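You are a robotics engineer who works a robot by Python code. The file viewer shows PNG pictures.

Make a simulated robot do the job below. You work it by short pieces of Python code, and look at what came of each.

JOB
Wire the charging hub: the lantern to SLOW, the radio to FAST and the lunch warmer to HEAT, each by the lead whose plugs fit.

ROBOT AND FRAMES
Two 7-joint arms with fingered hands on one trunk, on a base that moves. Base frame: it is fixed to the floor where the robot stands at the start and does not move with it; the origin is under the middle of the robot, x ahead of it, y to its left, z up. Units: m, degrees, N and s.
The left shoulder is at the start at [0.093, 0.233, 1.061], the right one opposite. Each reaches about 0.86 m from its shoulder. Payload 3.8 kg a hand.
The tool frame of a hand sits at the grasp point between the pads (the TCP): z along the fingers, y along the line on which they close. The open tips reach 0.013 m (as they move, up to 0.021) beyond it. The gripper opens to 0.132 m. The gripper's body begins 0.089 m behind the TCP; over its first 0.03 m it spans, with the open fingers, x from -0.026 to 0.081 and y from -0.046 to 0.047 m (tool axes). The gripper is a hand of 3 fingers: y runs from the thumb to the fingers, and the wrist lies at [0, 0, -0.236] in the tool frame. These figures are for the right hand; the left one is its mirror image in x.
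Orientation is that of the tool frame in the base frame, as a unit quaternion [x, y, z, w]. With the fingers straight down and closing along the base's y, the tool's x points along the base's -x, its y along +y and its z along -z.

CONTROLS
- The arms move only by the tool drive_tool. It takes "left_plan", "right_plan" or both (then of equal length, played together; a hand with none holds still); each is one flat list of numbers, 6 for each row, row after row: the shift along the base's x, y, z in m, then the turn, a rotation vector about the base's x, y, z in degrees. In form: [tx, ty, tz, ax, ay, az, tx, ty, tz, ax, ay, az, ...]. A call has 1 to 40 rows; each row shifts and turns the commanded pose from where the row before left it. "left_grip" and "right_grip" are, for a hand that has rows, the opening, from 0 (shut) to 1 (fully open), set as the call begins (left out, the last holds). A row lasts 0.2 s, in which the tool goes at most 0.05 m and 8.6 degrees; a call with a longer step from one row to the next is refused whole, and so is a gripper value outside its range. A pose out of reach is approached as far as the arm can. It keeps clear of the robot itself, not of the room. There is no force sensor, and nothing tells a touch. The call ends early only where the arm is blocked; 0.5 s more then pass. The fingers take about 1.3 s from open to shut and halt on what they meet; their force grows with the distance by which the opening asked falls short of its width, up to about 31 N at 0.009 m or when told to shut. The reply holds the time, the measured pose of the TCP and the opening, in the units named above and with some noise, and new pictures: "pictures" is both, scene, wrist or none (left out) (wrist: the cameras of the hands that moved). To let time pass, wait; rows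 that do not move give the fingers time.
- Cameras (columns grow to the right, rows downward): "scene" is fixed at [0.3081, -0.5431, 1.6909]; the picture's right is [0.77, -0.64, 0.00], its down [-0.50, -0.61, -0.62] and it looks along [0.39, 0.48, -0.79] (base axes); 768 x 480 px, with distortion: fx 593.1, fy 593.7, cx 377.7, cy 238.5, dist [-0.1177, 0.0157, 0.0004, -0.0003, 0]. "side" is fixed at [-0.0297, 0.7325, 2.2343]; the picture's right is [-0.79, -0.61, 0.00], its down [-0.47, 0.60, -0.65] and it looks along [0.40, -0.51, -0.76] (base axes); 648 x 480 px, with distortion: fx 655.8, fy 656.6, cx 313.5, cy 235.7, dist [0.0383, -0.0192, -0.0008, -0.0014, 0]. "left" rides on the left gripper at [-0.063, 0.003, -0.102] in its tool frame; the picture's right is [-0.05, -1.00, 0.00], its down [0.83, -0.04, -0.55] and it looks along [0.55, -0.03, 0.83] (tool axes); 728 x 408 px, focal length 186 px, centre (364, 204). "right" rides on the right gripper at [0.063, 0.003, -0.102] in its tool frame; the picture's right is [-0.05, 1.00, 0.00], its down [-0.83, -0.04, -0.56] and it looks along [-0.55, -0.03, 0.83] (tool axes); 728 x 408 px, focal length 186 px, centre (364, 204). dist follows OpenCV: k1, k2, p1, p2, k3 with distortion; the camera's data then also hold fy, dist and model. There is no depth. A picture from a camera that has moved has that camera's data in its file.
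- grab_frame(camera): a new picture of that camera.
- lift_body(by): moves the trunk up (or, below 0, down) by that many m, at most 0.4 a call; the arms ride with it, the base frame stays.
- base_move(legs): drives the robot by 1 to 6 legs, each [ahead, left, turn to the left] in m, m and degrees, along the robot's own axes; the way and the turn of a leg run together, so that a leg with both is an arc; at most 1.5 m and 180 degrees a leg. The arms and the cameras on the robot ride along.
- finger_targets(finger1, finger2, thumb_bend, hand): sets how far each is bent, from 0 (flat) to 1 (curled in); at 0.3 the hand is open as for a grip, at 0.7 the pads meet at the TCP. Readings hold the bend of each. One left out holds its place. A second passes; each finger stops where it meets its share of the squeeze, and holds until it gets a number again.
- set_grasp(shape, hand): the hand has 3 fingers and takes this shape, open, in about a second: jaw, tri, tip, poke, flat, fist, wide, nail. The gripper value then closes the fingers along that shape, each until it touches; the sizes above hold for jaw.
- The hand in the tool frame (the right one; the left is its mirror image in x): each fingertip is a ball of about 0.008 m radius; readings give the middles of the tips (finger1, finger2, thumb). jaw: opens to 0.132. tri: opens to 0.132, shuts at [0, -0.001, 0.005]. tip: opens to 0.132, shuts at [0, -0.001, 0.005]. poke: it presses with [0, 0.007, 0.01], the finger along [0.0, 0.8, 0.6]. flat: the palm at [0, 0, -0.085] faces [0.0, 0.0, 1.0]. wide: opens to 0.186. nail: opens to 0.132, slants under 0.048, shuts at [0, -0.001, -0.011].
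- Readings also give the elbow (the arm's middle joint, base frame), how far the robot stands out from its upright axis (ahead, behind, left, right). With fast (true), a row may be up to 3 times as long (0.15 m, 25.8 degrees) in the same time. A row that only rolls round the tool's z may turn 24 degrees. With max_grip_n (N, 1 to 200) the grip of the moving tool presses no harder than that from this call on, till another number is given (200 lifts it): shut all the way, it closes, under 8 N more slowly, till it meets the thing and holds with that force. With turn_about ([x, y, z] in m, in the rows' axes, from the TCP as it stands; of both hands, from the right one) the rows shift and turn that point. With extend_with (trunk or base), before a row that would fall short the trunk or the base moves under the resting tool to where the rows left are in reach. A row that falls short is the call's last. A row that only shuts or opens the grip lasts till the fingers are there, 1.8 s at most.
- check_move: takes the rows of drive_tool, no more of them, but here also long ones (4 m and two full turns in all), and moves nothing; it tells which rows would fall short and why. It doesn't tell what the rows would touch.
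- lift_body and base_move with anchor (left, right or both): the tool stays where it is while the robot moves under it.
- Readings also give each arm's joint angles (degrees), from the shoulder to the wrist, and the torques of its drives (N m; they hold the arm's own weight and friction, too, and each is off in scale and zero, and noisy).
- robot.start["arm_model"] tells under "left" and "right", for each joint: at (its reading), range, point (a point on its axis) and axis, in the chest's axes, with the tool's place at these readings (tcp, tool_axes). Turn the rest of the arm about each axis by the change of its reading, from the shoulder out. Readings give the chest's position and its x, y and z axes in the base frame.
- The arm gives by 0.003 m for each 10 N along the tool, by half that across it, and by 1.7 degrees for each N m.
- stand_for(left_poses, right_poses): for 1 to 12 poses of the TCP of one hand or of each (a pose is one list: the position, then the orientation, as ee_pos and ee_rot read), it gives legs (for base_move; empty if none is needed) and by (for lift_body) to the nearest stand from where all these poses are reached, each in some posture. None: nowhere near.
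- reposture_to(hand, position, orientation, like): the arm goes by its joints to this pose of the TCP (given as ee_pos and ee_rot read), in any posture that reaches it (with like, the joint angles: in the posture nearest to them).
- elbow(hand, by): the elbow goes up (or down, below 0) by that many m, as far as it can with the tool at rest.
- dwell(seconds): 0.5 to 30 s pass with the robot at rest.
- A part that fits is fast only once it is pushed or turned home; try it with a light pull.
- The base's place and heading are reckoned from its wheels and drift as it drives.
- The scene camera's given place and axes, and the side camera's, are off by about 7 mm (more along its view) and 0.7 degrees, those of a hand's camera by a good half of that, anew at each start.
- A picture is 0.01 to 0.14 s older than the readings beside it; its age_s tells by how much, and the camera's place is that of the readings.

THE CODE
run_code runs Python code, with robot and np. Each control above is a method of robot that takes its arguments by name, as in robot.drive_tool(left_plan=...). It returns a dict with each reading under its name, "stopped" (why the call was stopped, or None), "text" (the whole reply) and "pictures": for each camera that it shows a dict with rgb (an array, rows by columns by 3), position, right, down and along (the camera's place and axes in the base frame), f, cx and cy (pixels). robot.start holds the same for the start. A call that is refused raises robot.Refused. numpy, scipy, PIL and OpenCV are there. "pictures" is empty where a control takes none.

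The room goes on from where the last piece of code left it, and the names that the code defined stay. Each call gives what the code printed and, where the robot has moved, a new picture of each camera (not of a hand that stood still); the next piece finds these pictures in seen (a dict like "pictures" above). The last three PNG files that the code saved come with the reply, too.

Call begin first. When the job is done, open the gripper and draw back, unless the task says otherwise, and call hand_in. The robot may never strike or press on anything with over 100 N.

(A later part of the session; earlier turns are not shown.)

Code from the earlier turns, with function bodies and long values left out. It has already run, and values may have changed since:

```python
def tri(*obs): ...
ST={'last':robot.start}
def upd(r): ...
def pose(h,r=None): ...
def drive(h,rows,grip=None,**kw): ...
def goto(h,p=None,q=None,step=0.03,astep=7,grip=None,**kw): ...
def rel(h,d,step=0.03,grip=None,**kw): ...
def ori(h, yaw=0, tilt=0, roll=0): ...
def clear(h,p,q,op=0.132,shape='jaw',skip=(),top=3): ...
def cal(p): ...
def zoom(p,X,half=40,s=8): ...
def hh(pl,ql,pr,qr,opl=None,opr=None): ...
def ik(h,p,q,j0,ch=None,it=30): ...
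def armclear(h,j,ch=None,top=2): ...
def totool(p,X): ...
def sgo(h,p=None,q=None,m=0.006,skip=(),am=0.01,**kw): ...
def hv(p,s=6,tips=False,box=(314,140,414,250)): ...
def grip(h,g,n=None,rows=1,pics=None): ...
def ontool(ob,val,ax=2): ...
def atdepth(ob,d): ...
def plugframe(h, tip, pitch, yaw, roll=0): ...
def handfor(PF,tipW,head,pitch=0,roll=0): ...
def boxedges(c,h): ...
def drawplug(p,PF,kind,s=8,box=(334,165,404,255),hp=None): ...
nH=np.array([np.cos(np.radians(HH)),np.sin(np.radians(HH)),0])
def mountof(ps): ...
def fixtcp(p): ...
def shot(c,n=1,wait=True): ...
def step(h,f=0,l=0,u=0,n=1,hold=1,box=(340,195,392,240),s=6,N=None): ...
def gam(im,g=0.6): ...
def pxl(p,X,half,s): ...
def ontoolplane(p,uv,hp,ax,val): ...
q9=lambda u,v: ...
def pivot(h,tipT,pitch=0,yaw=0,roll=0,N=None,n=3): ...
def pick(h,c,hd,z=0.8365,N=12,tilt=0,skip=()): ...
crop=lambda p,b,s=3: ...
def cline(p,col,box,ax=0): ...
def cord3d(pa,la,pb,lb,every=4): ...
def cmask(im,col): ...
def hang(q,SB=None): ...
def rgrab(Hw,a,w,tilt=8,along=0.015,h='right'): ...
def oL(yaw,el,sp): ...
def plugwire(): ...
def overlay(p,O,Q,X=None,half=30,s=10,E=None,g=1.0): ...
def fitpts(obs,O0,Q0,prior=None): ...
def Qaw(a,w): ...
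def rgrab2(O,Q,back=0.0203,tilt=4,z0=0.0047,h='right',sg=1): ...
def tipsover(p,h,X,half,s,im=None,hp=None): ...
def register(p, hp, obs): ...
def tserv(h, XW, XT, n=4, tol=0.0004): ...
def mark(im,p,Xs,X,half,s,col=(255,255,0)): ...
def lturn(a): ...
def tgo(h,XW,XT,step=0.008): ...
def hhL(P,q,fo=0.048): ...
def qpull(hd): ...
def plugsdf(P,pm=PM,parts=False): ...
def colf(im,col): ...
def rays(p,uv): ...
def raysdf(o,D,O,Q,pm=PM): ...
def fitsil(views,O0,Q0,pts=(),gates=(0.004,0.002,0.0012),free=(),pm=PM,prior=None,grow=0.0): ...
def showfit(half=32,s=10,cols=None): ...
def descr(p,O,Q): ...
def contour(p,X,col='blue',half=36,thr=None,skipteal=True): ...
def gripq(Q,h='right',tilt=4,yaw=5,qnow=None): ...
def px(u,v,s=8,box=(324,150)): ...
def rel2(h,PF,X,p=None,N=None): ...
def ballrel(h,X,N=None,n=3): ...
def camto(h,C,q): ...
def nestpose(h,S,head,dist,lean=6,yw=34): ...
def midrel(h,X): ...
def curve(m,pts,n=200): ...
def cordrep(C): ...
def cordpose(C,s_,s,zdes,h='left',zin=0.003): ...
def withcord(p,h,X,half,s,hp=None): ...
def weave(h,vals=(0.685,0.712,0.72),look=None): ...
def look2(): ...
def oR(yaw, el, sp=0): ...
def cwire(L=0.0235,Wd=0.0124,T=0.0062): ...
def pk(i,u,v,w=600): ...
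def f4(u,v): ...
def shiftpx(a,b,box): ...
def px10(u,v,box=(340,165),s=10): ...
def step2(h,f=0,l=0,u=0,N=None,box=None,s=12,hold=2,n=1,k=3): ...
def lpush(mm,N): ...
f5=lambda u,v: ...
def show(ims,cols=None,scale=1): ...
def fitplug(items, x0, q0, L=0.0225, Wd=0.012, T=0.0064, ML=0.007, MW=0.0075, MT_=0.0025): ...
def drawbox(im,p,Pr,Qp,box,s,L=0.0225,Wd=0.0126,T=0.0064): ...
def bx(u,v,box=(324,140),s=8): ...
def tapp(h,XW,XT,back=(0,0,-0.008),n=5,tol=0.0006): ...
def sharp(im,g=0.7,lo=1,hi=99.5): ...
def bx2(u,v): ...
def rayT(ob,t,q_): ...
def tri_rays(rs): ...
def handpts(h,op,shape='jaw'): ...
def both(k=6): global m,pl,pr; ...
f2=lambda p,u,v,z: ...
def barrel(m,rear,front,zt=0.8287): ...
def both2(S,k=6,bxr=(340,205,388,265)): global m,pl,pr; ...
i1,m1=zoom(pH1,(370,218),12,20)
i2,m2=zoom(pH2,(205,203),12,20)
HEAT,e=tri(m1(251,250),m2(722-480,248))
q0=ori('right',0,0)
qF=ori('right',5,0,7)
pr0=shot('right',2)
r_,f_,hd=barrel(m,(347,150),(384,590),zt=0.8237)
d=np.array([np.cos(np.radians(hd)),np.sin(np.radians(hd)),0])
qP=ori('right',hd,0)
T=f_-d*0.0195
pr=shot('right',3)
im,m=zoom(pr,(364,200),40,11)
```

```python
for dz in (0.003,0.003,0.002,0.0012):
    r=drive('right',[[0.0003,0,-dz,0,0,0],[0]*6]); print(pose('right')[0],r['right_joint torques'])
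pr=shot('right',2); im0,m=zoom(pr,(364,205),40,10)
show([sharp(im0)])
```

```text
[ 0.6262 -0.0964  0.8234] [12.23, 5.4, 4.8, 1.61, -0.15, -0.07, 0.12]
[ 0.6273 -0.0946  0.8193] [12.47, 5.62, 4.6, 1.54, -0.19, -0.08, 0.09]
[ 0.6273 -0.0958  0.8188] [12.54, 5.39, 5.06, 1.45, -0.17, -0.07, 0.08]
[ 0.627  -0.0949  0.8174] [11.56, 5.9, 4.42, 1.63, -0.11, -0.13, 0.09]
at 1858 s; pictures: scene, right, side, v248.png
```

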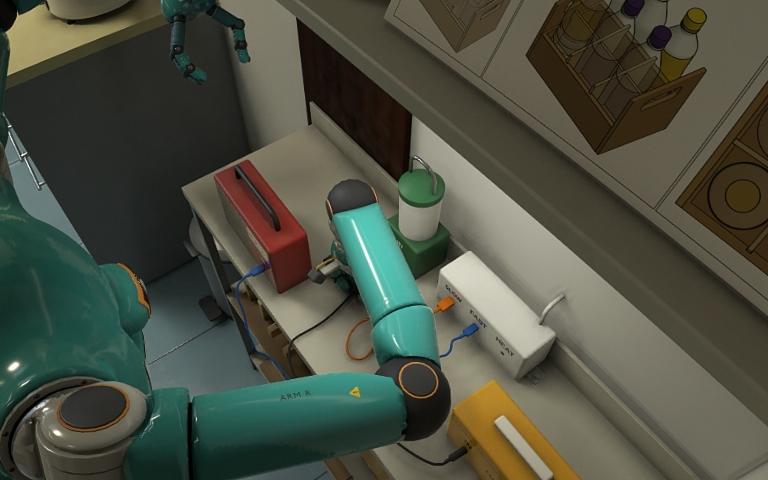

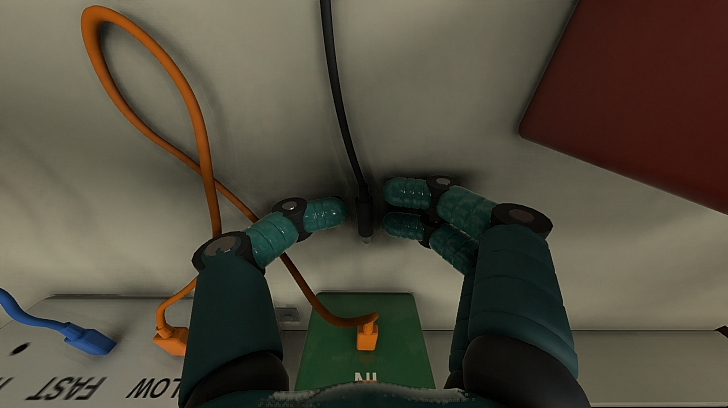

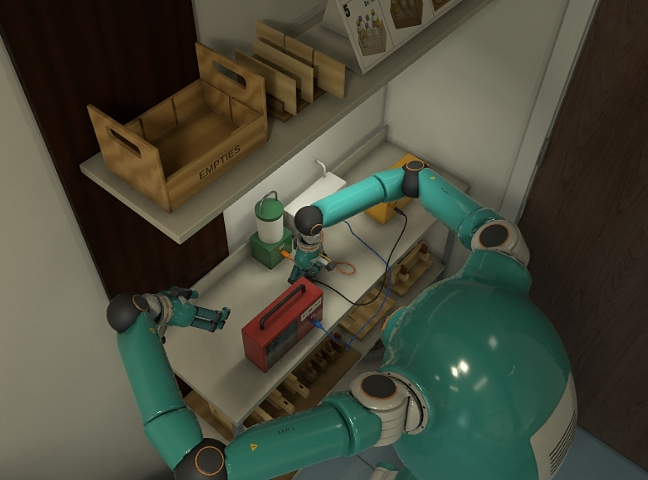

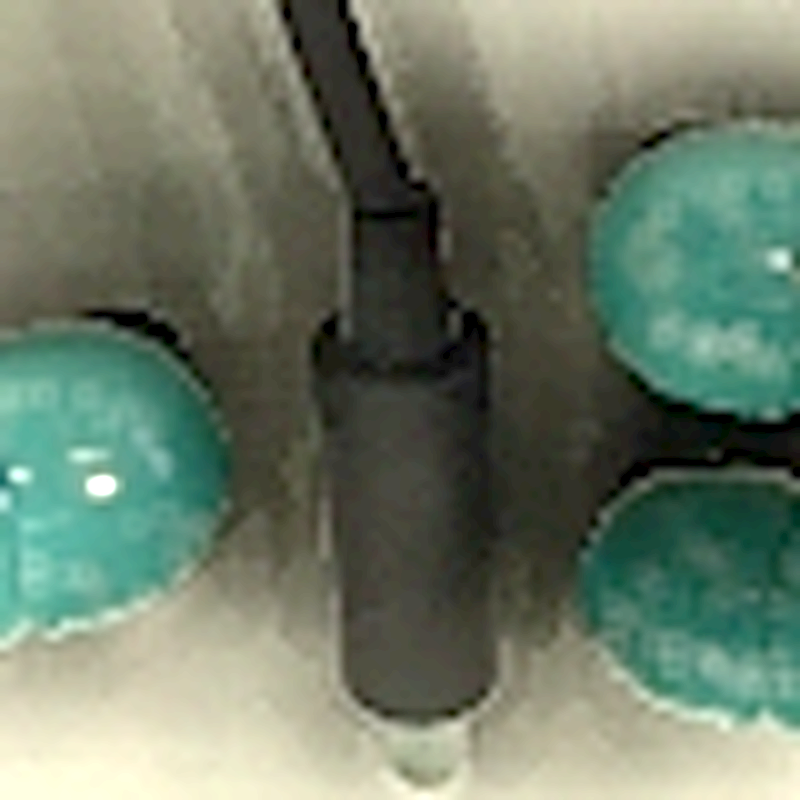

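```python
r=drive('right',[[0,0,-0.0005,0,0,0]]); 
grip('right',0,5)
a=shot('right',2)
drive('right',[[0,0,0.004,0,0,0]]*2+[[0,0,0.008,0,0,0]]*2)
b=shot('right',2); print(ST['last']['right_opening'])
grip('right',0,8); grip('right',0,12)
c=shot('right',3)
show([sharp(hv(x,9,box=(334,165,394,255))) for x in (a,b,c)])
```

```text
grip 0.0057 [[0.0127, 0.0086, -0.0103], [-0.0114, 0.0088, -0.011], [0.0003, -0.0123, -0.0118]] [0.74, 0.74, 0.58]
0.0056
grip 0.0048 [[0.0127, 0.0086, -0.0103], [-0.0115, 0.01, -0.0106], [-0.0003, -0.0117, -0.0116]] [0.74, 0.74, 0.89]
grip 0.0043 [[0.0127, 0.0086, -0.0103], [-0.0113, 0.0092, -0.0109], [-0.0003, -0.0117, -0.0116]] [0.74, 0.74, 0.89]
at 1865 s; pictures: scene, right, side, v249.png
```

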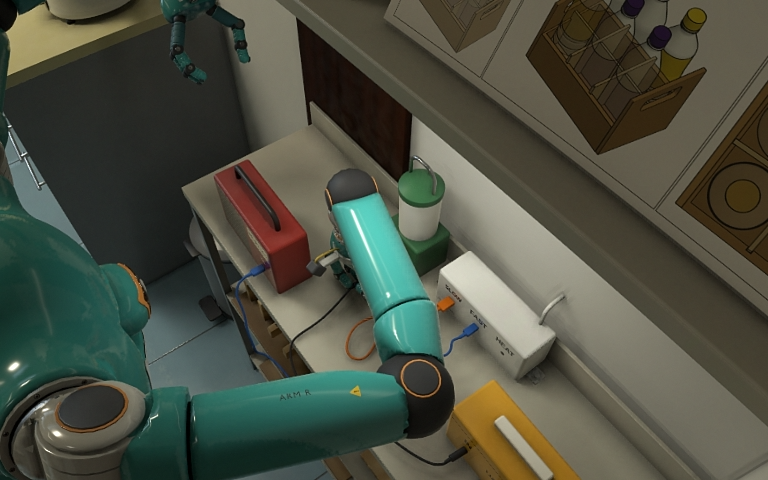

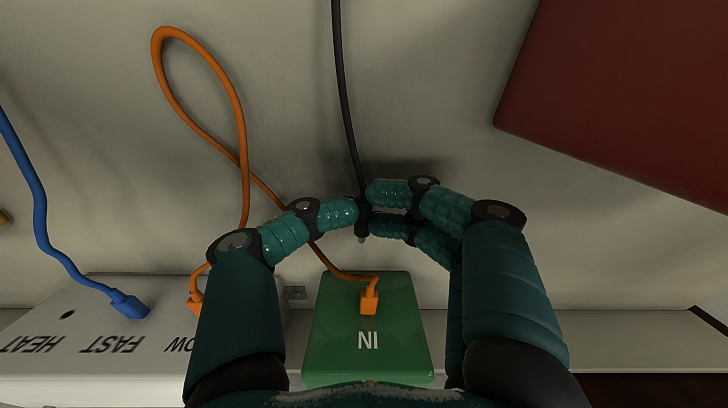

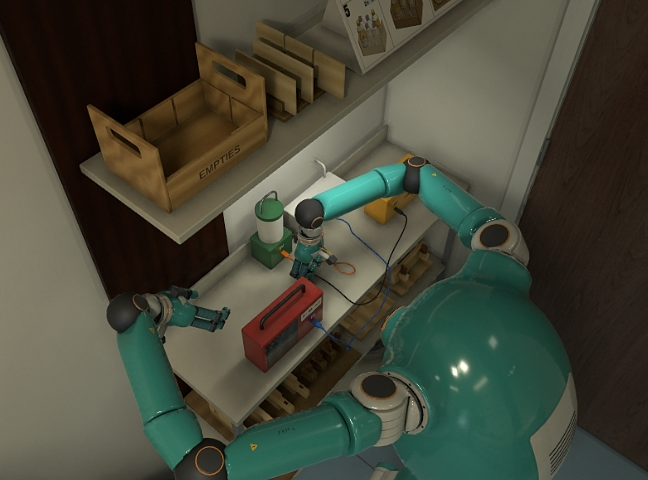

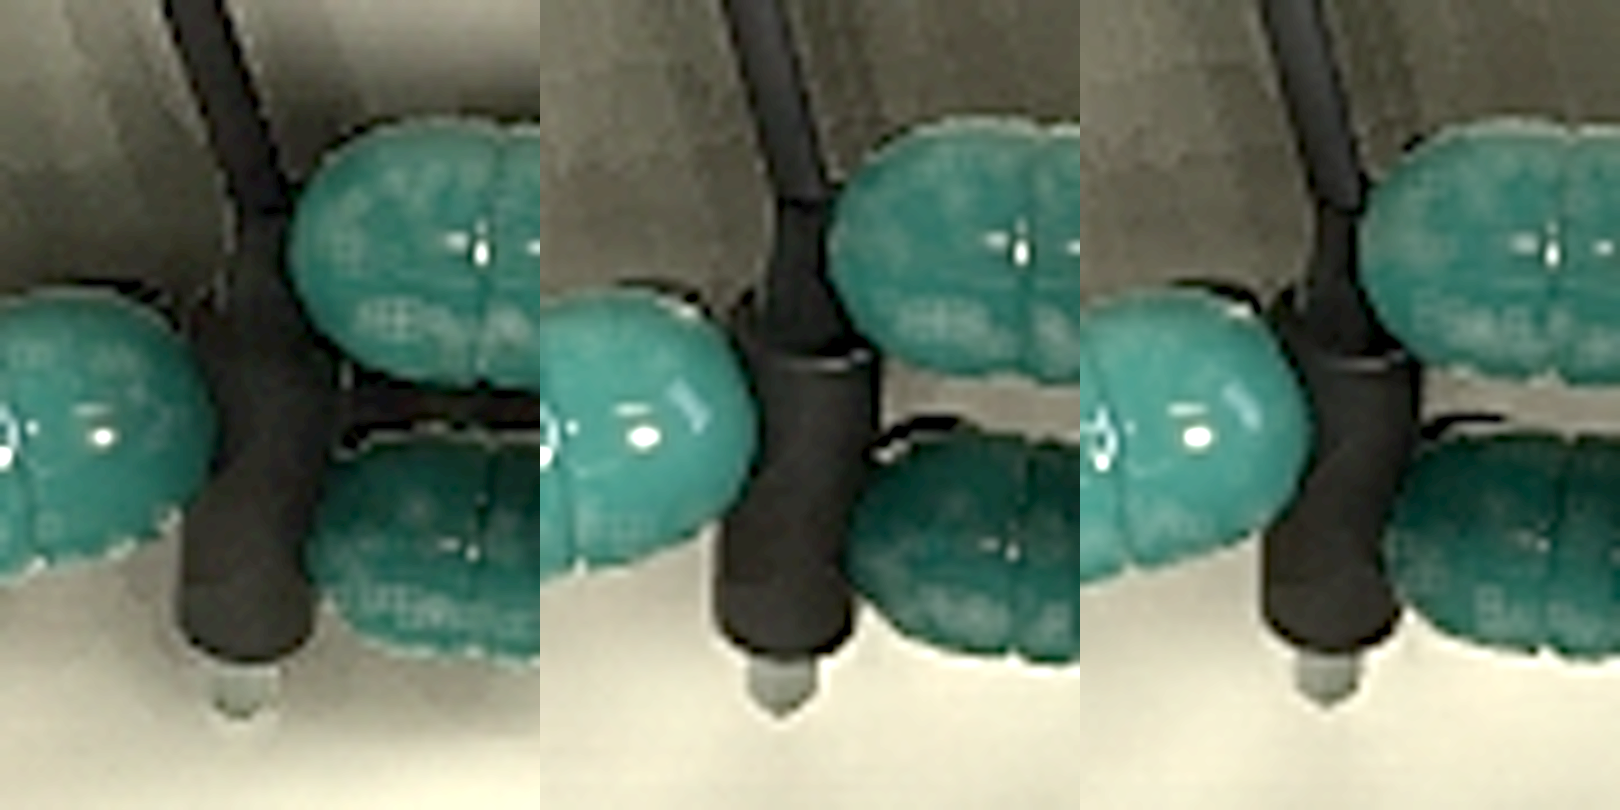

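```python
sgo('right',(0.625,-0.105,0.90),qP,step=0.01)
sgo('right',(0.63,-0.20,0.91),ori('right',0,0),step=0.012)
sgo('right',(0.65,-0.29,0.91),ori('right',3,0,5),step=0.012)
pr=shot('right',2); pd=shot('side',2)
qH=ori('right',3.4,0,10); tipT=np.array([-0.028,-0.004,-0.0085])
for b in (0.03,0.02,0.01,-0.009):
    p=HEAT-nH*b-qH.apply(tipT); print(b,p,clear('right',p,qH,0.004,'nail'))
show([zoom(pd,(0.60,-0.25,0.83),100,4)[0],sharp(hv(pr,9,box=(334,165,394,255)))])
```

```text
goto err right [-0.003   0.0013  0.0009] 0.5279799154045696
0.03 [ 0.6591 -0.3417  0.8556] [(0.0029, 'warmer'), (0.0373, 'table'), (0.0408, 'whandle')]
0.02 [ 0.669  -0.3421  0.8556] [(0.0129, 'warmer'), (0.0314, 'hub'), (0.0373, 'table')]
0.01 [ 0.679  -0.3424  0.8556] [(0.0158, 'warmer'), (0.0214, 'hub'), (0.0373, 'table')]
-0.009 [ 0.698  -0.343   0.8556] [(0.0024, 'hub'), (0.0158, 'warmer'), (0.0373, 'table')]
at 1872 s; pictures: scene, right, side, v250.png
```

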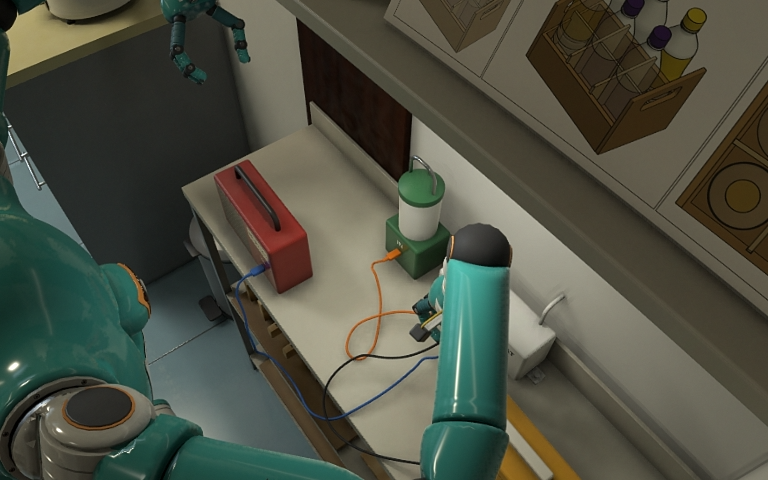

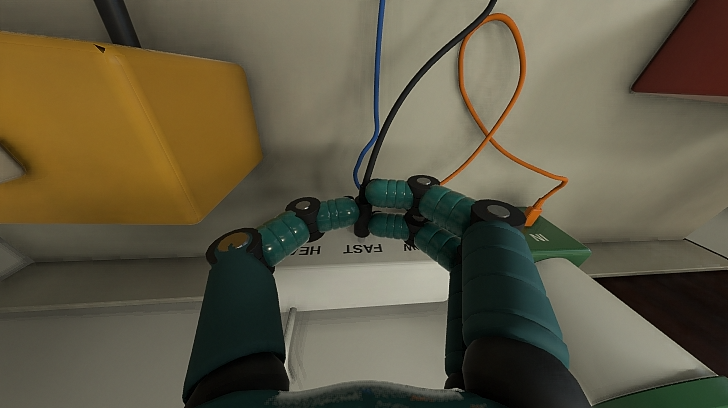

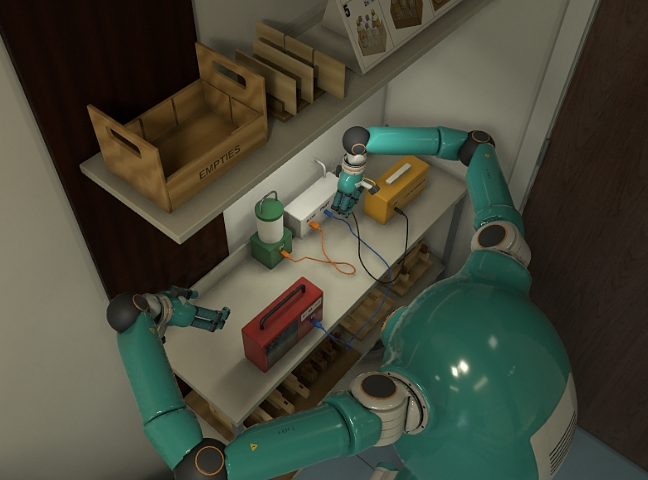

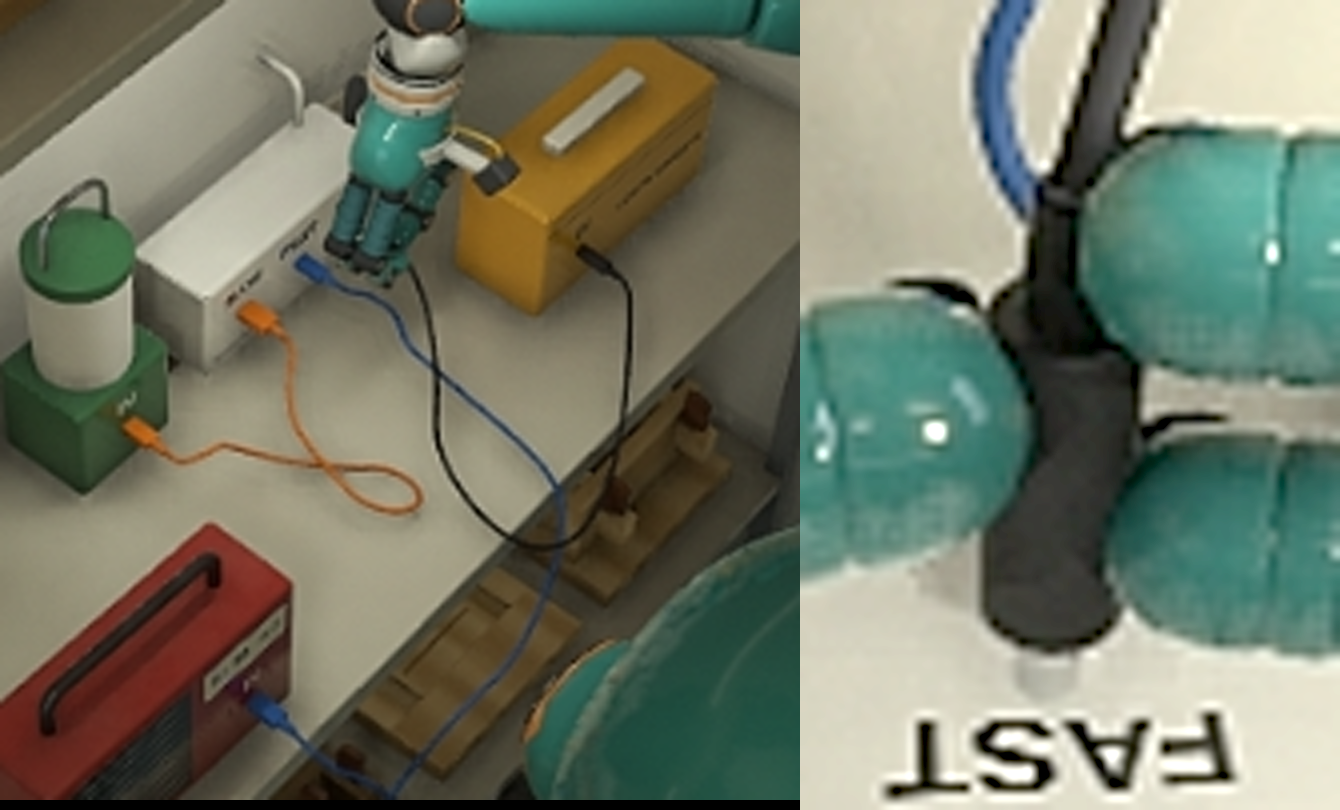

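```python
pS=HEAT-nH*0.016-qH.apply(tipT)
sgo('right',(0.672,-0.315,0.91),qH,step=0.012)
sgo('right',pS+[0,0.002,0.04],qH,step=0.01)
sgo('right',pS,qH,step=0.006)
j0=np.array([107,26,-88,84,-69,21,65.])
for yw in (-70,-80,-90):
  for tl in (25,35,45):
    for p in [(0.66,-0.25,0.885),(0.665,-0.24,0.90),(0.68,-0.235,0.92)]:
        q=ori('left',yw,tl); j,e=ik('left',np.array(p),q,j0,None)
        C=np.array(p)+q.apply([-0.063,0.003,-0.102])
        print(yw,tl,p,'cam',C.round(3),'e%.3f'%e,'arm',armclear('left',j)[0],clear('left',p,q,0.066,top=1),'hh %.3f'%hh(np.array(p),q,pS+nH*0.02,qH,0.066))
pr=shot('right',4); show([pr['rgb'],sharp(hv(pr,10,box=(334,185,394,275)))])
```

```text
goto err right [0.0017 0.0027 0.0008] 0.5443230085441381
-70 25 (0.66, -0.25, 0.885) cam [ 0.623 -0.157  0.951] e0.000 arm (0.088, 'ltop') [(0.0071, 'hub')] hh 0.040
-70 25 (0.665, -0.24, 0.9) cam [ 0.628 -0.147  0.966] e0.000 arm (0.088, 'lhandle') [(0.004, 'hub')] hh 0.037
-70 25 (0.68, -0.235, 0.92) cam [ 0.643 -0.142  0.986] e0.000 arm (0.083, 'lhandle') [(0.0018, 'hub')] hh 0.031
-70 35 (0.66, -0.25, 0.885) cam [ 0.62  -0.148  0.932] e0.000 arm (0.079, 'ltop') [(0.0083, 'hub')] hh 0.039
-70 35 (0.665, -0.24, 0.9) cam [ 0.625 -0.138  0.947] e0.000 arm (0.081, 'ltop') [(0.0043, 'hub')] hh 0.037
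-70 35 (0.68, -0.235, 0.92) cam [ 0.64  -0.133  0.967] e0.000 arm (0.083, 'ltop') [(0.002, 'hub')] hh 0.033
-70 45 (0.66, -0.25, 0.885) cam [ 0.617 -0.141  0.913] e0.000 arm (0.069, 'rhandle') [(0.009, 'hub')] hh 0.039
-70 45 (0.665, -0.24, 0.9) cam [ 0.622 -0.131  0.928] e0.000 arm (0.076, 'rhandle') [(0.0046, 'hub')] hh 0.038
-70 45 (0.68, -0.235, 0.92) cam [ 0.637 -0.126  0.948] e0.000 arm (0.075, 'ltop') [(0.0024, 'hub')] hh 0.034
-80 25 (0.66, -0.25, 0.885) cam [ 0.64  -0.152  0.951] e0.000 arm (0.073, 'lhandle') [(0.0027, 'hub')] hh 0.037
-80 25 (0.665, -0.24, 0.9) cam [ 0.645 -0.142  0.966] e0.000 arm (0.072, 'lhandle') [(0.0008, 'hub')] hh 0.042
-80 25 (0.68, -0.235, 0.92) cam [ 0.66  -0.137  0.986] e0.000 arm (0.069, 'lhandle') [(0.0011, 'hub')] hh 0.039
-80 35 (0.66, -0.25, 0.885) cam [ 0.638 -0.142  0.932] e0.000 arm (0.059, 'ltop') [(0.003, 'hub')] hh 0.036
-80 35 (0.665, -0.24, 0.9) cam [ 0.643 -0.132  0.947] e0.000 arm (0.063, 'ltop') [(0.0006, 'hub')] hh 0.041
-80 35 (0.68, -0.235, 0.92) cam [ 0.658 -0.127  0.967] e0.000 arm (0.064, 'lhandle') [(0.0014, 'hub')] hh 0.039
-80 45 (0.66, -0.25, 0.885) cam [ 0.637 -0.136  0.913] e0.000 arm (0.051, 'ltop') [(0.0037, 'hub')] hh 0.035
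-80 45 (0.665, -0.24, 0.9) cam [ 0.642 -0.126  0.928] e0.000 arm (0.054, 'ltop') [(0.0004, 'hub')] hh 0.041
-80 45 (0.68, -0.235, 0.92) cam [ 0.657 -0.121  0.948] e0.000 arm (0.054, 'ltop') [(0.0019, 'hub')] hh 0.041
-90 25 (0.66, -0.25, 0.885) cam [ 0.657 -0.15   0.951] e0.000 arm (0.057, 'lhandle') [(-0.0003, 'hub')] hh 0.030
-90 25 (0.665, -0.24, 0.9) cam [ 0.662 -0.14   0.966] e0.000 arm (0.056, 'lhandle') [(-0.0009, 'hub')] hh 0.035
-90 25 (0.68, -0.235, 0.92) cam [ 0.677 -0.135  0.986] e0.000 arm (0.055, 'lhandle') [(0.0009, 'hub')] hh 0.043
-90 35 (0.66, -0.25, 0.885) cam [ 0.657 -0.14   0.932] e0.000 arm (0.04, 'ltop') [(-0.0009, 'hub')] hh 0.029
-90 35 (0.665, -0.24, 0.9) cam [ 0.662 -0.13   0.947] e0.000 arm (0.047, 'ltop') [(-0.0016, 'hub')] hh 0.034
-90 35 (0.68, -0.235, 0.92) cam [ 0.677 -0.125  0.967] e0.000 arm (0.044, 'lhandle') [(0.0013, 'hub')] hh 0.043
-90 45 (0.66, -0.25, 0.885) cam [ 0.657 -0.133  0.913] e0.000 arm (0.025, 'ltop') [(-0.0016, 'hub')] hh 0.029
-90 45 (0.665, -0.24, 0.9) cam [ 0.662 -0.123  0.928] e0.000 arm (0.031, 'ltop') [(-0.0022, 'hub')] hh 0.034
-90 45 (0.68, -0.235, 0.92) cam [ 0.677 -0.118  0.948] e0.000 arm (0.035, 'lhandle') [(-0.0019, 'ltop')] hh 0.042
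at 1877 s; pictures: scene, right, side, v251.png
```

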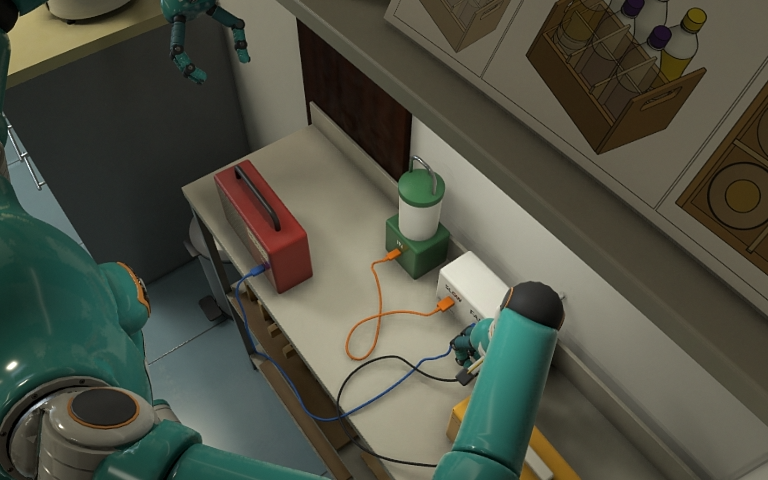

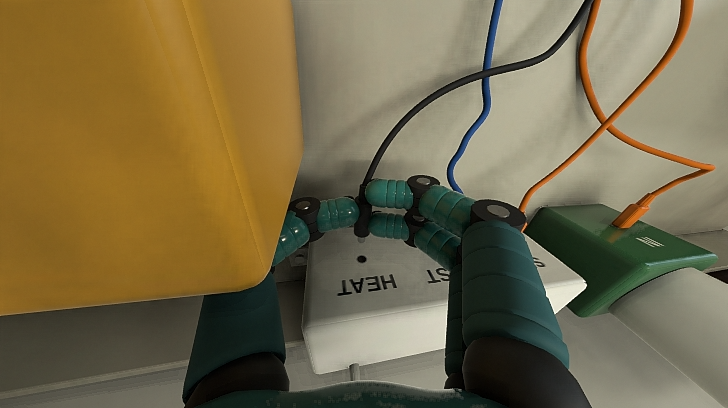

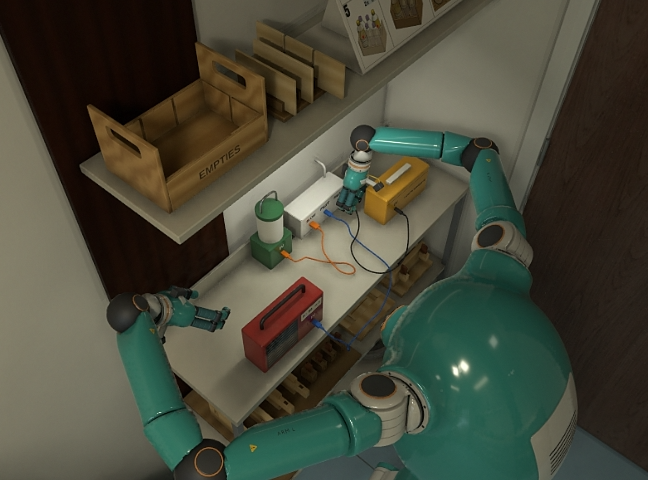

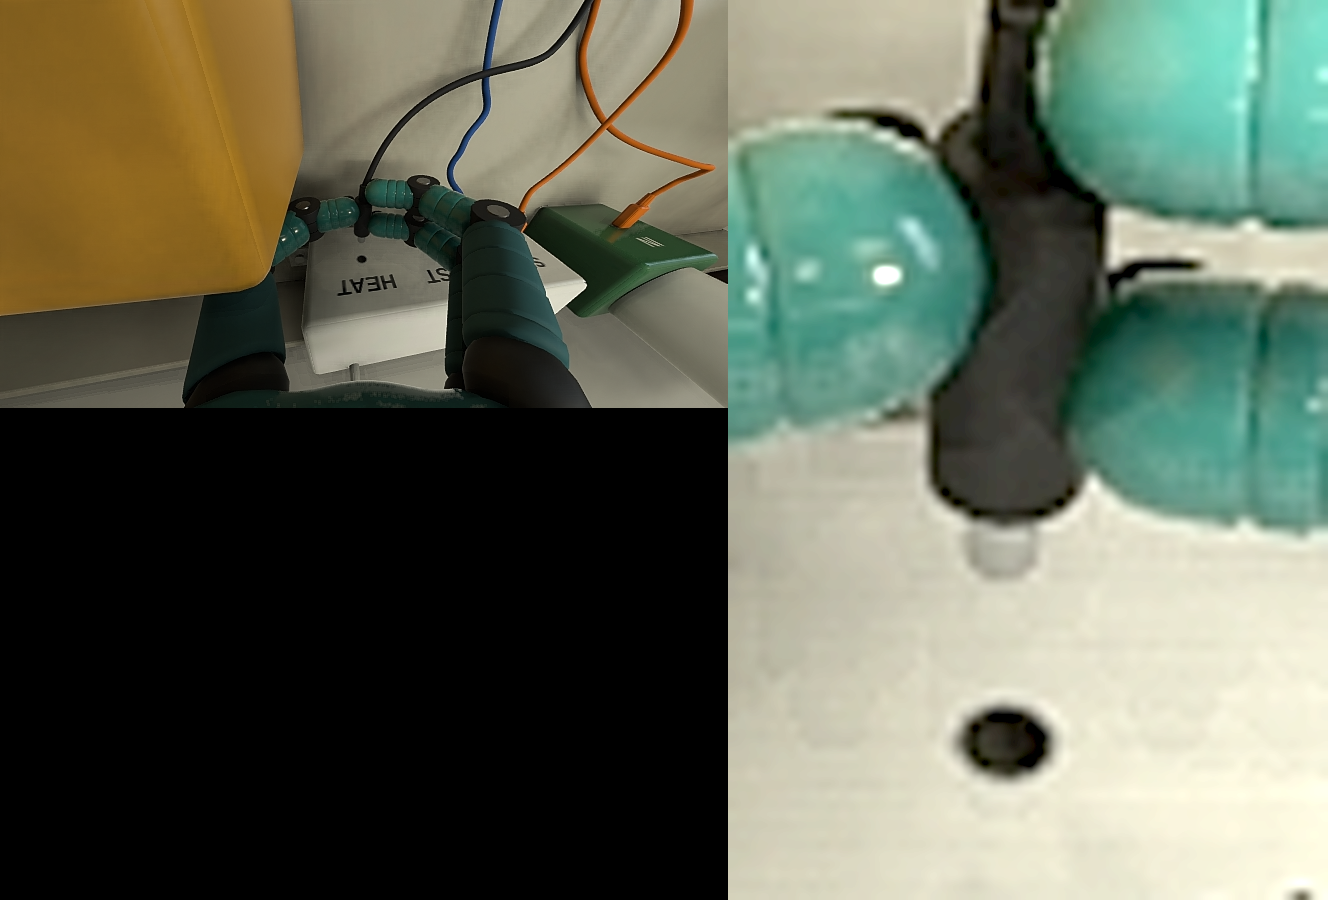

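```python
pc=cal(pr)
def T_(uv,z): return (ontool((pc,uv),z)*1000).round(1)
print('plug1 rear/front top',T_((363,198.9),-0.0143),T_((361,233.6),-0.0143), 'tip sil',T_((360.3,240.2),-0.0117))
show([sharp(gam(hv(pr,14,box=(340,180,385,268)),0.6))])
```

```text
plug1 rear/front top [ 10.5  -0.5 -14.3] [-14.6  -2.9 -14.3] tip sil [-22.8  -3.9 -11.7]
at 1877 s; pictures: v252.png
```

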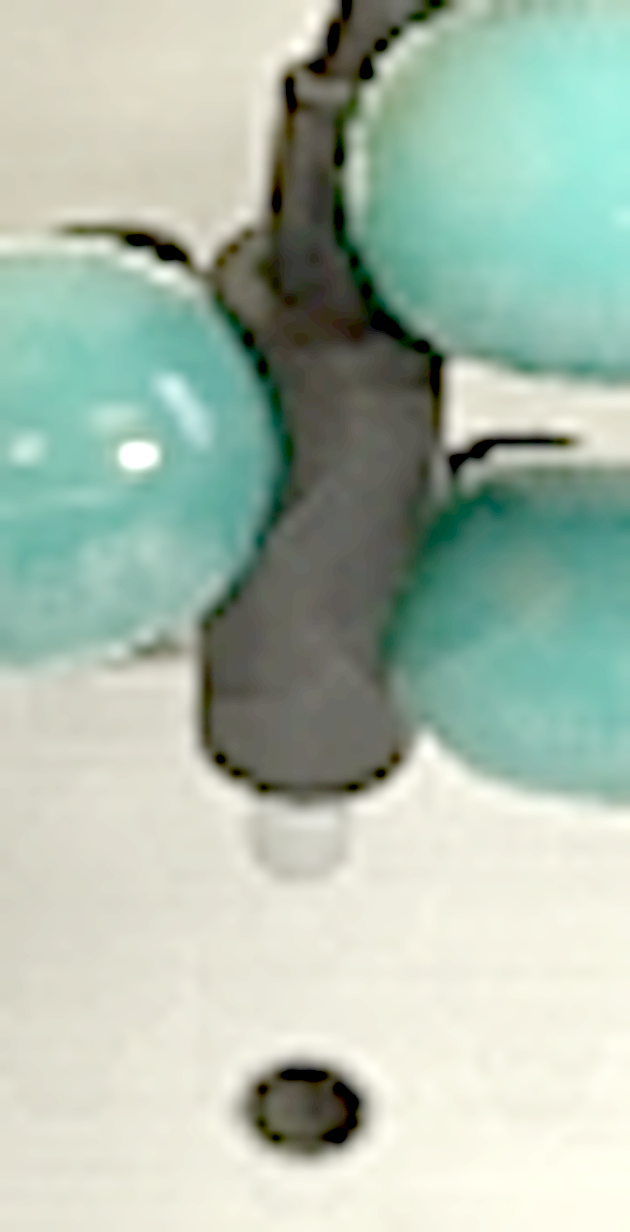

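```python
B=lambda u,v: bx(u,v,(340,180),14)
print('rear/front top',T_(B(325,347),-0.0143),T_(B(305,800),-0.0143),'tip sil',T_(B(299,884),-0.0117))
for nm,uv in [('rearL',(210,285)),('frontL',(199,710)),('R1',(444,400)),('frontR',(413,735)),('pinL',(250,835)),('pinR',(349,835)),('relL',(283,85))]: print(nm,T_(B(*uv),-0.009))
hole=(pc,B(306,1108)); print('hole at plug height',T_(hole[1],-0.009), 'HEAT in tool',totool(pr,HEAT)*1000)
print(pose('right')[0],pS)
```

```text
rear/front top [  7.   -0.8 -14.3] [-17.2  -2.9 -14.3] tip sil [-25.1  -3.6 -11.7]
rearL [ 6.7 -5.6 -9. ]
frontL [-16.4  -7.8  -9. ]
R1 [ 0.5  3.9 -9. ]
frontR [-18.4   2.   -9. ]
pinL [-24.4  -5.9  -9. ]
pinR [-24.7  -1.2  -9. ]
relL [15.9 -2.  -9. ]
hole at plug height [-44.1  -4.3  -9. ] HEAT in tool [-45.3109  -3.2856  -8.8775]
[ 0.673  -0.3431  0.8553] [ 0.673  -0.3422  0.8556]
at 1877 s; pictures: none, as the robot has not moved
```

```python
tipT=np.array([-0.028,-0.0038,-0.0082])
CMD={'d':np.zeros(3),'p0':pose('right')[0]}
pivot('right',tipT,pitch=2)
BX=(340,215,388,270)
a=step2('right',10,1.0,0.2,n=4,hold=2,box=BX,s=16,k=4)
print(totool(ST['p'],HEAT)*1000-tipT*1000)
show([sharp(a)])
```

```text
cmd [10.   1.   0.2] meas [10.   2.4 -0.3] lag [-0.  -1.4  0.5] tq [10.74, 11.91, 4.99, 1.26, 0.01, -0.03] op 0.003
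[-5.9046 -0.8979 -2.7013]
at 1879 s; pictures: scene, right, side, v253.png
```

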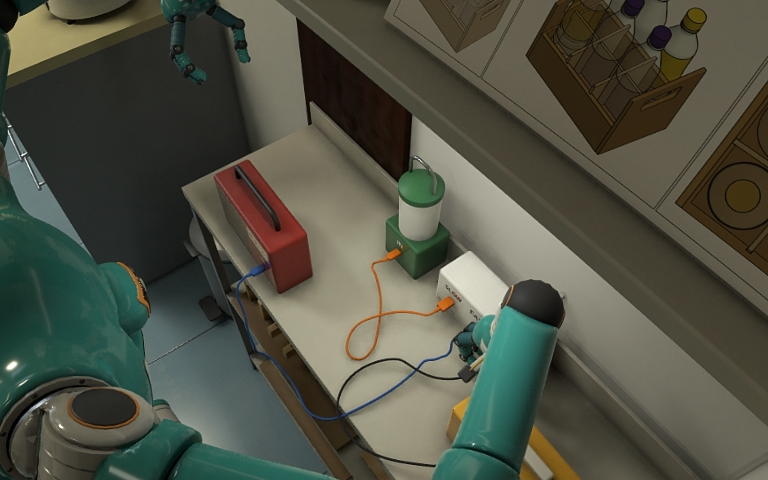

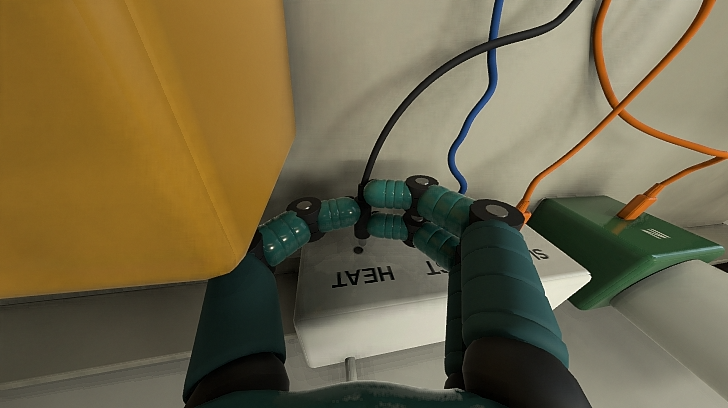

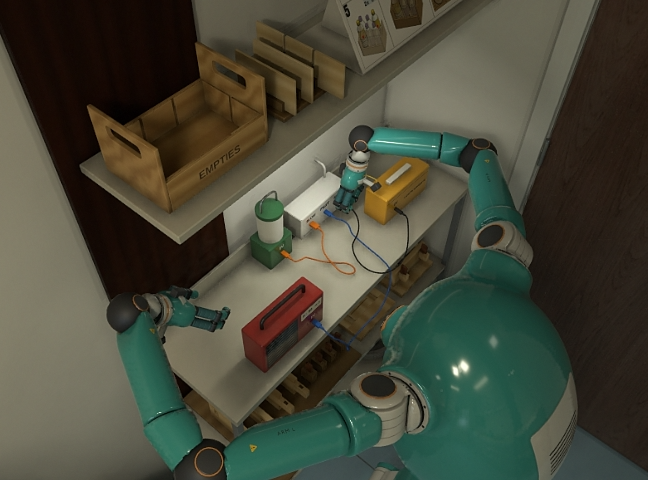

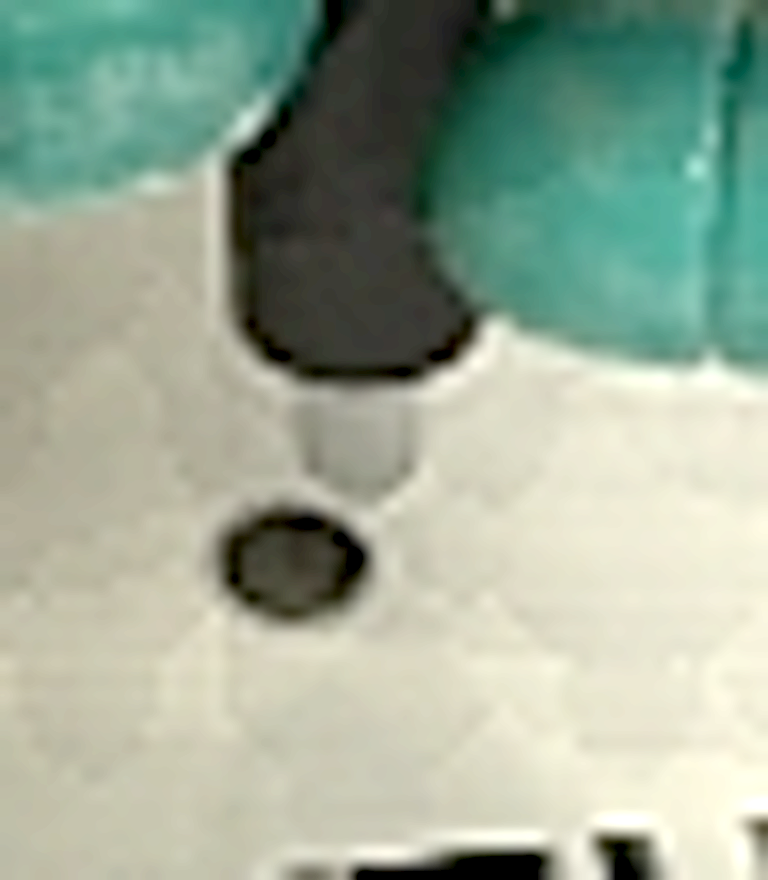

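```python
prA=pr
upd(robot.dwell(seconds=1.0)); pr=shot('right',5); print(ST['last']['right_opening'],ST['last']['right_fingertips'],ST['last']['right_bend'])
show([sharp(gam(hv(x,14,box=(340,180,385,262)),0.6)) for x in (prA,pr)])
```

```text
0.0029 [[0.0116, 0.0075, -0.0118], [-0.0122, 0.0079, -0.0111], [-0.0001, -0.0107, -0.0122]] [0.75, 0.74, 0.89]
at 1881 s; pictures: scene, side, v254.png
```

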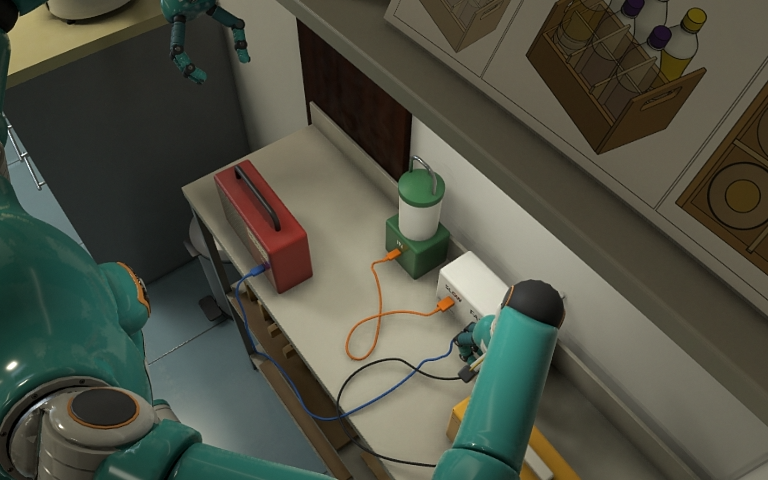

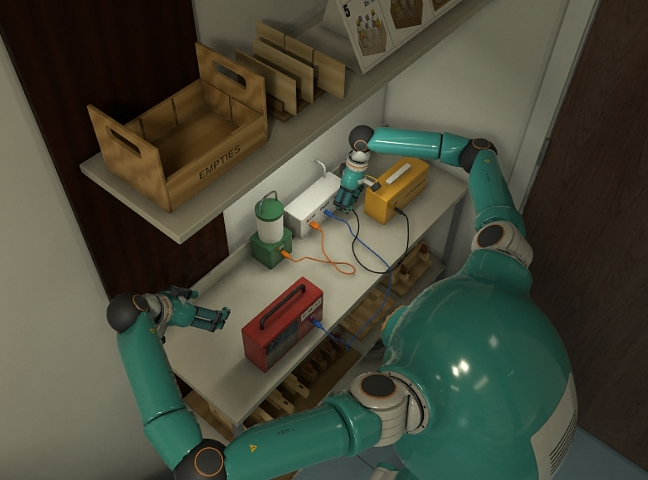

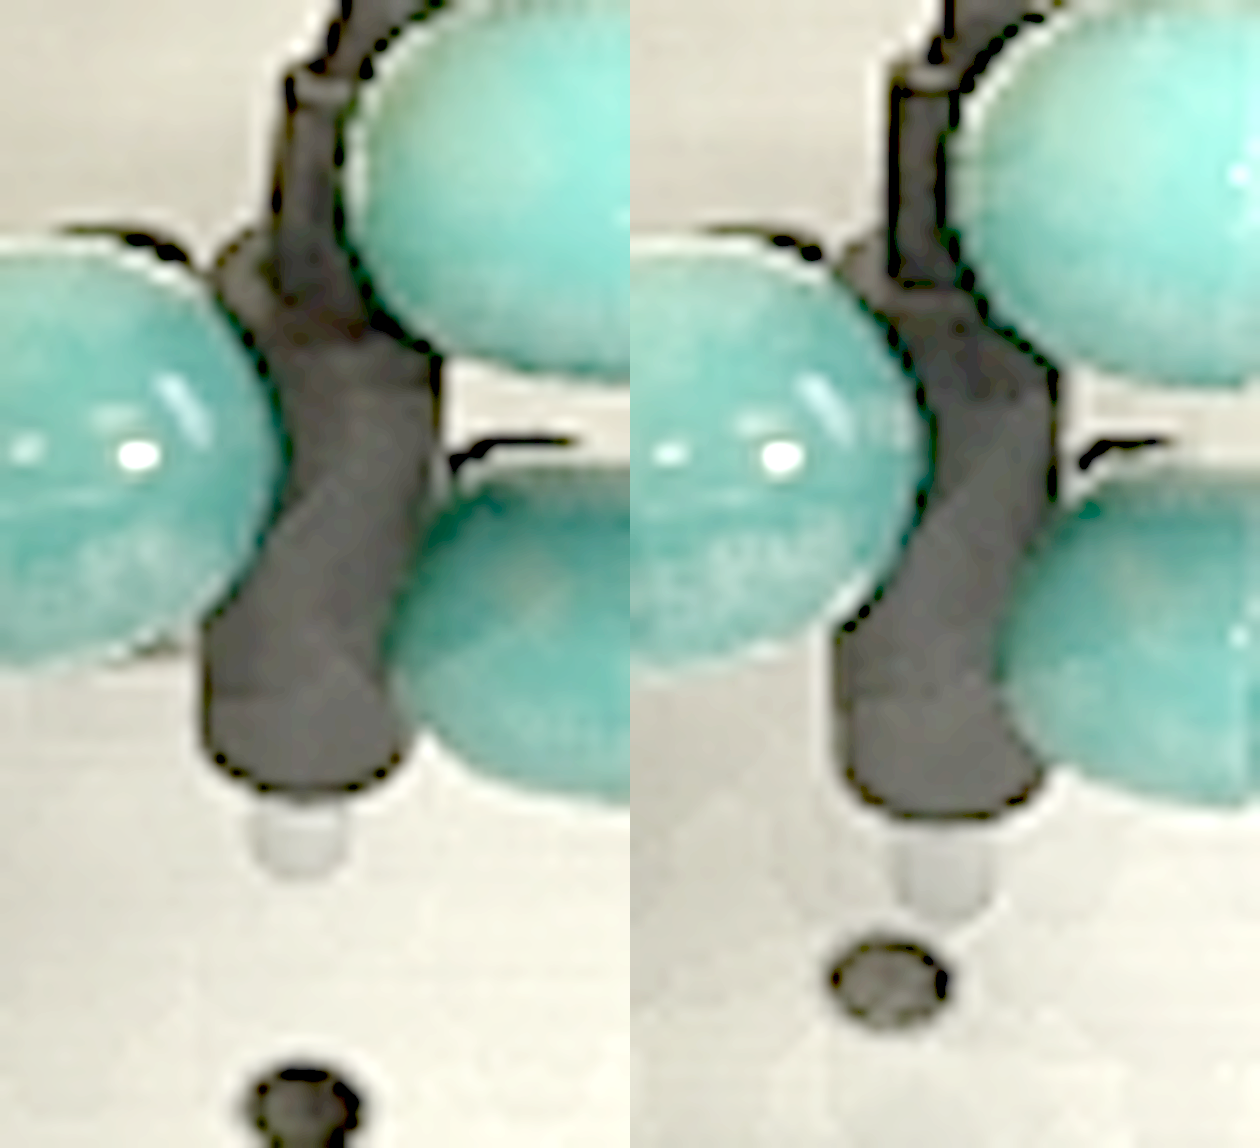

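```python
pc=cal(pr); B=lambda u,v: bx(u-630,v,(340,180),14)
print('rear/front top',T_(B(945,350),-0.0143),T_(B(942,824),-0.0143),'tip sil',T_(B(944,925),-0.0117))
for nm,uv in [('rearL',(828,290)),('frontL',(834,720)),('R1',(1063,420)),('pinL',(892,870)),('pinR',(994,870)),('relL',(888,85)),('relL2',(888,270)),('relTop',(925,90))]: print(nm,T_(B(*uv),-0.009))
hole=(pc,B(889,982)); print('hole at plug height',T_(hole[1],-0.009), 'HEAT in tool',totool(pr,HEAT)*1000)
X,e=tri(hole,(cal(prA),bx(306,1108,(340,180),14)),m1(251,250),m2(722-480,248)); print(X,e)
print(pose('right')[0],pr['tcp'][0],(pose('right')[1]*ori('right',-1.9,0).inv()).as_euler('xyz',degrees=True))
```

```text
rear/front top [  6.9  -1.2 -14.3] [-18.7  -2.7 -14.3] tip sil [-27.8  -3.  -11.7]
rearL [ 6.5 -6.1 -9. ]
frontL [-17.   -7.6  -9. ]
R1 [-0.5  3.4 -9. ]
pinL [-26.8  -5.5  -9. ]
pinR [-27.   -0.6  -9. ]
relL [15.9 -3.  -9. ]
relL2 [ 7.4 -3.5 -9. ]
relTop [15.6 -1.6 -9. ]
hole at plug height [-34.5  -6.1  -9. ] HEAT in tool [-33.9908  -4.5582 -10.8567]
[ 0.7181 -0.3473  0.8618] [[0.7, 0.7], [0.1, 0.2], [-0.6, -0.4], [0.3, -0.0]]
[ 0.6834 -0.3412  0.8541] [ 0.6833 -0.3422  0.8523] [10.0928 -2.2688  5.4988]
at 1881 s; pictures: none, as the robot has not moved
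```

```python
tipT=np.array([-0.0278,-0.003,-0.0107])
step('right',-4,0,0,n=1,hold=0)
pivot('right',tipT,pitch=-3.5,yaw=-1.9)
step('right',0,-2.0,0,n=1,hold=0)
a=step2('right',5,0,0,n=3,hold=2,box=BX,s=16,k=4)
print(totool(ST['p'],HEAT)*1000-tipT*1000)
show([sharp(a)])
```

```text
cmd [6.  1.  0.2] meas [5.9 2.9 0.6] lag [ 0.1 -1.9 -0.4] tq [10.06, 11.42, 4.95, 0.81, 0.14, -0.03] op 0.0029
cmd [ 6.  -1.   0.2] meas [ 5.2 -0.1  0.7] lag [ 0.8 -0.9 -0.5] tq [10.28, 12.12, 5.22, 0.56, 0.1, -0.1] op 0.0029
cmd [11.  -1.   0.2] meas [10.6 -2.5 -0.3] lag [0.4 1.5 0.5] tq [11.53, 10.88, 5.16, 0.91, 0.03, -0.15] op 0.0029
[-5.0736  2.0189  2.2424]
at 1884 s; pictures: scene, right, side, v255.png
```

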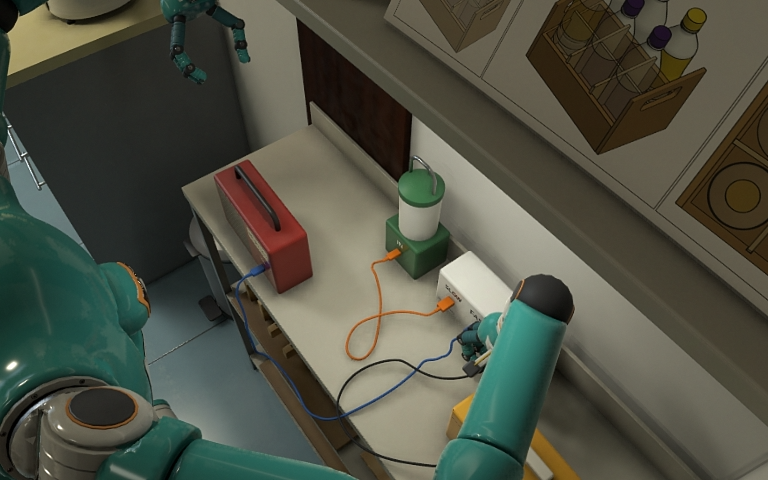

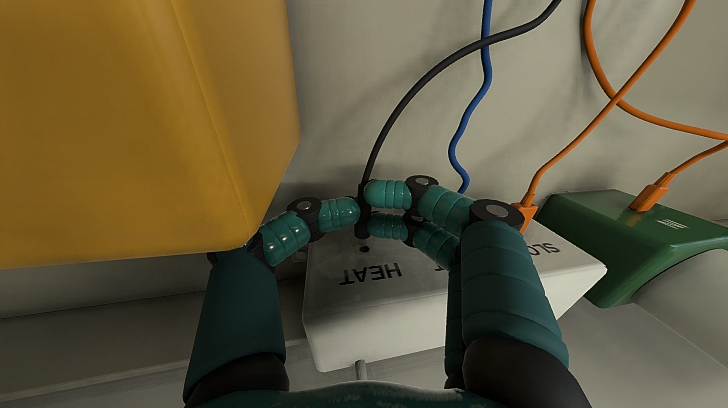

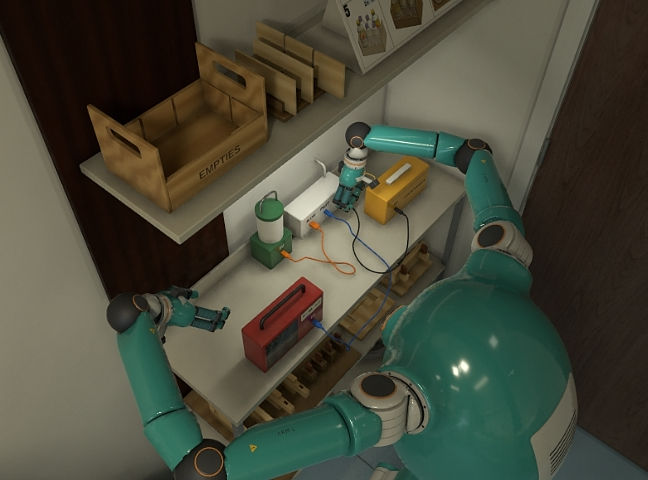

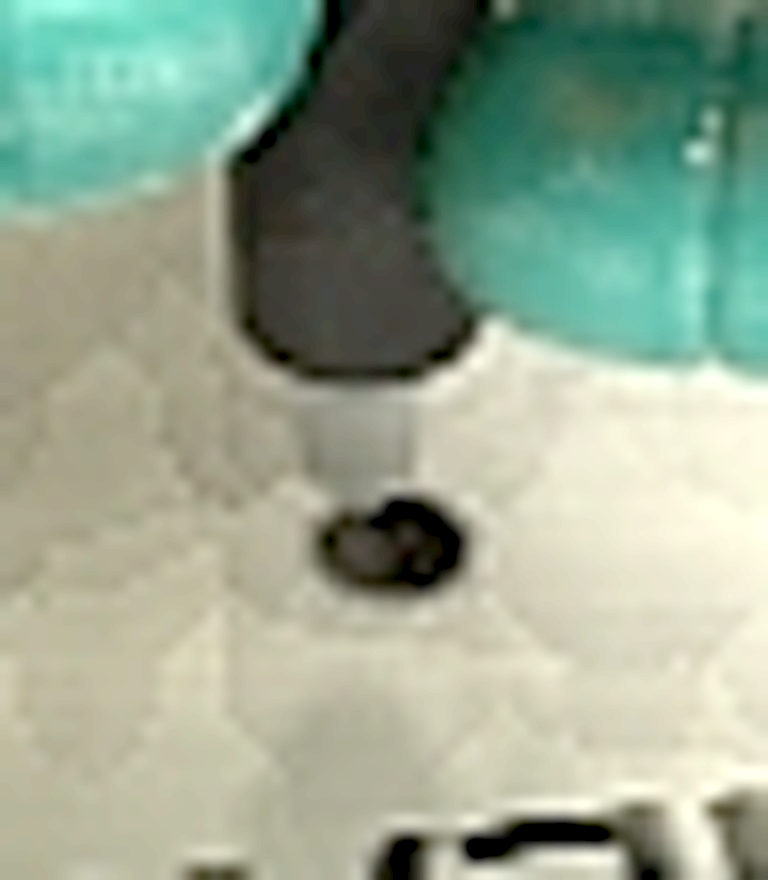

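```python
a=step2('right',2,1.3,-0.5,n=2,hold=2,box=BX,s=16,k=4)
print(totool(ST['p'],HEAT)*1000-tipT*1000)
show([sharp(a)])
```

```text
cmd [13.   0.3 -0.3] meas [13.1 -0.3  1.4] lag [-0.1  0.6 -1.7] tq [11.39, 11.75, 4.87, 1.37, 0.03, -0.04] op 0.0029
[-4.1478  0.3338  1.2142]
at 1885 s; pictures: scene, side, v256.png
```

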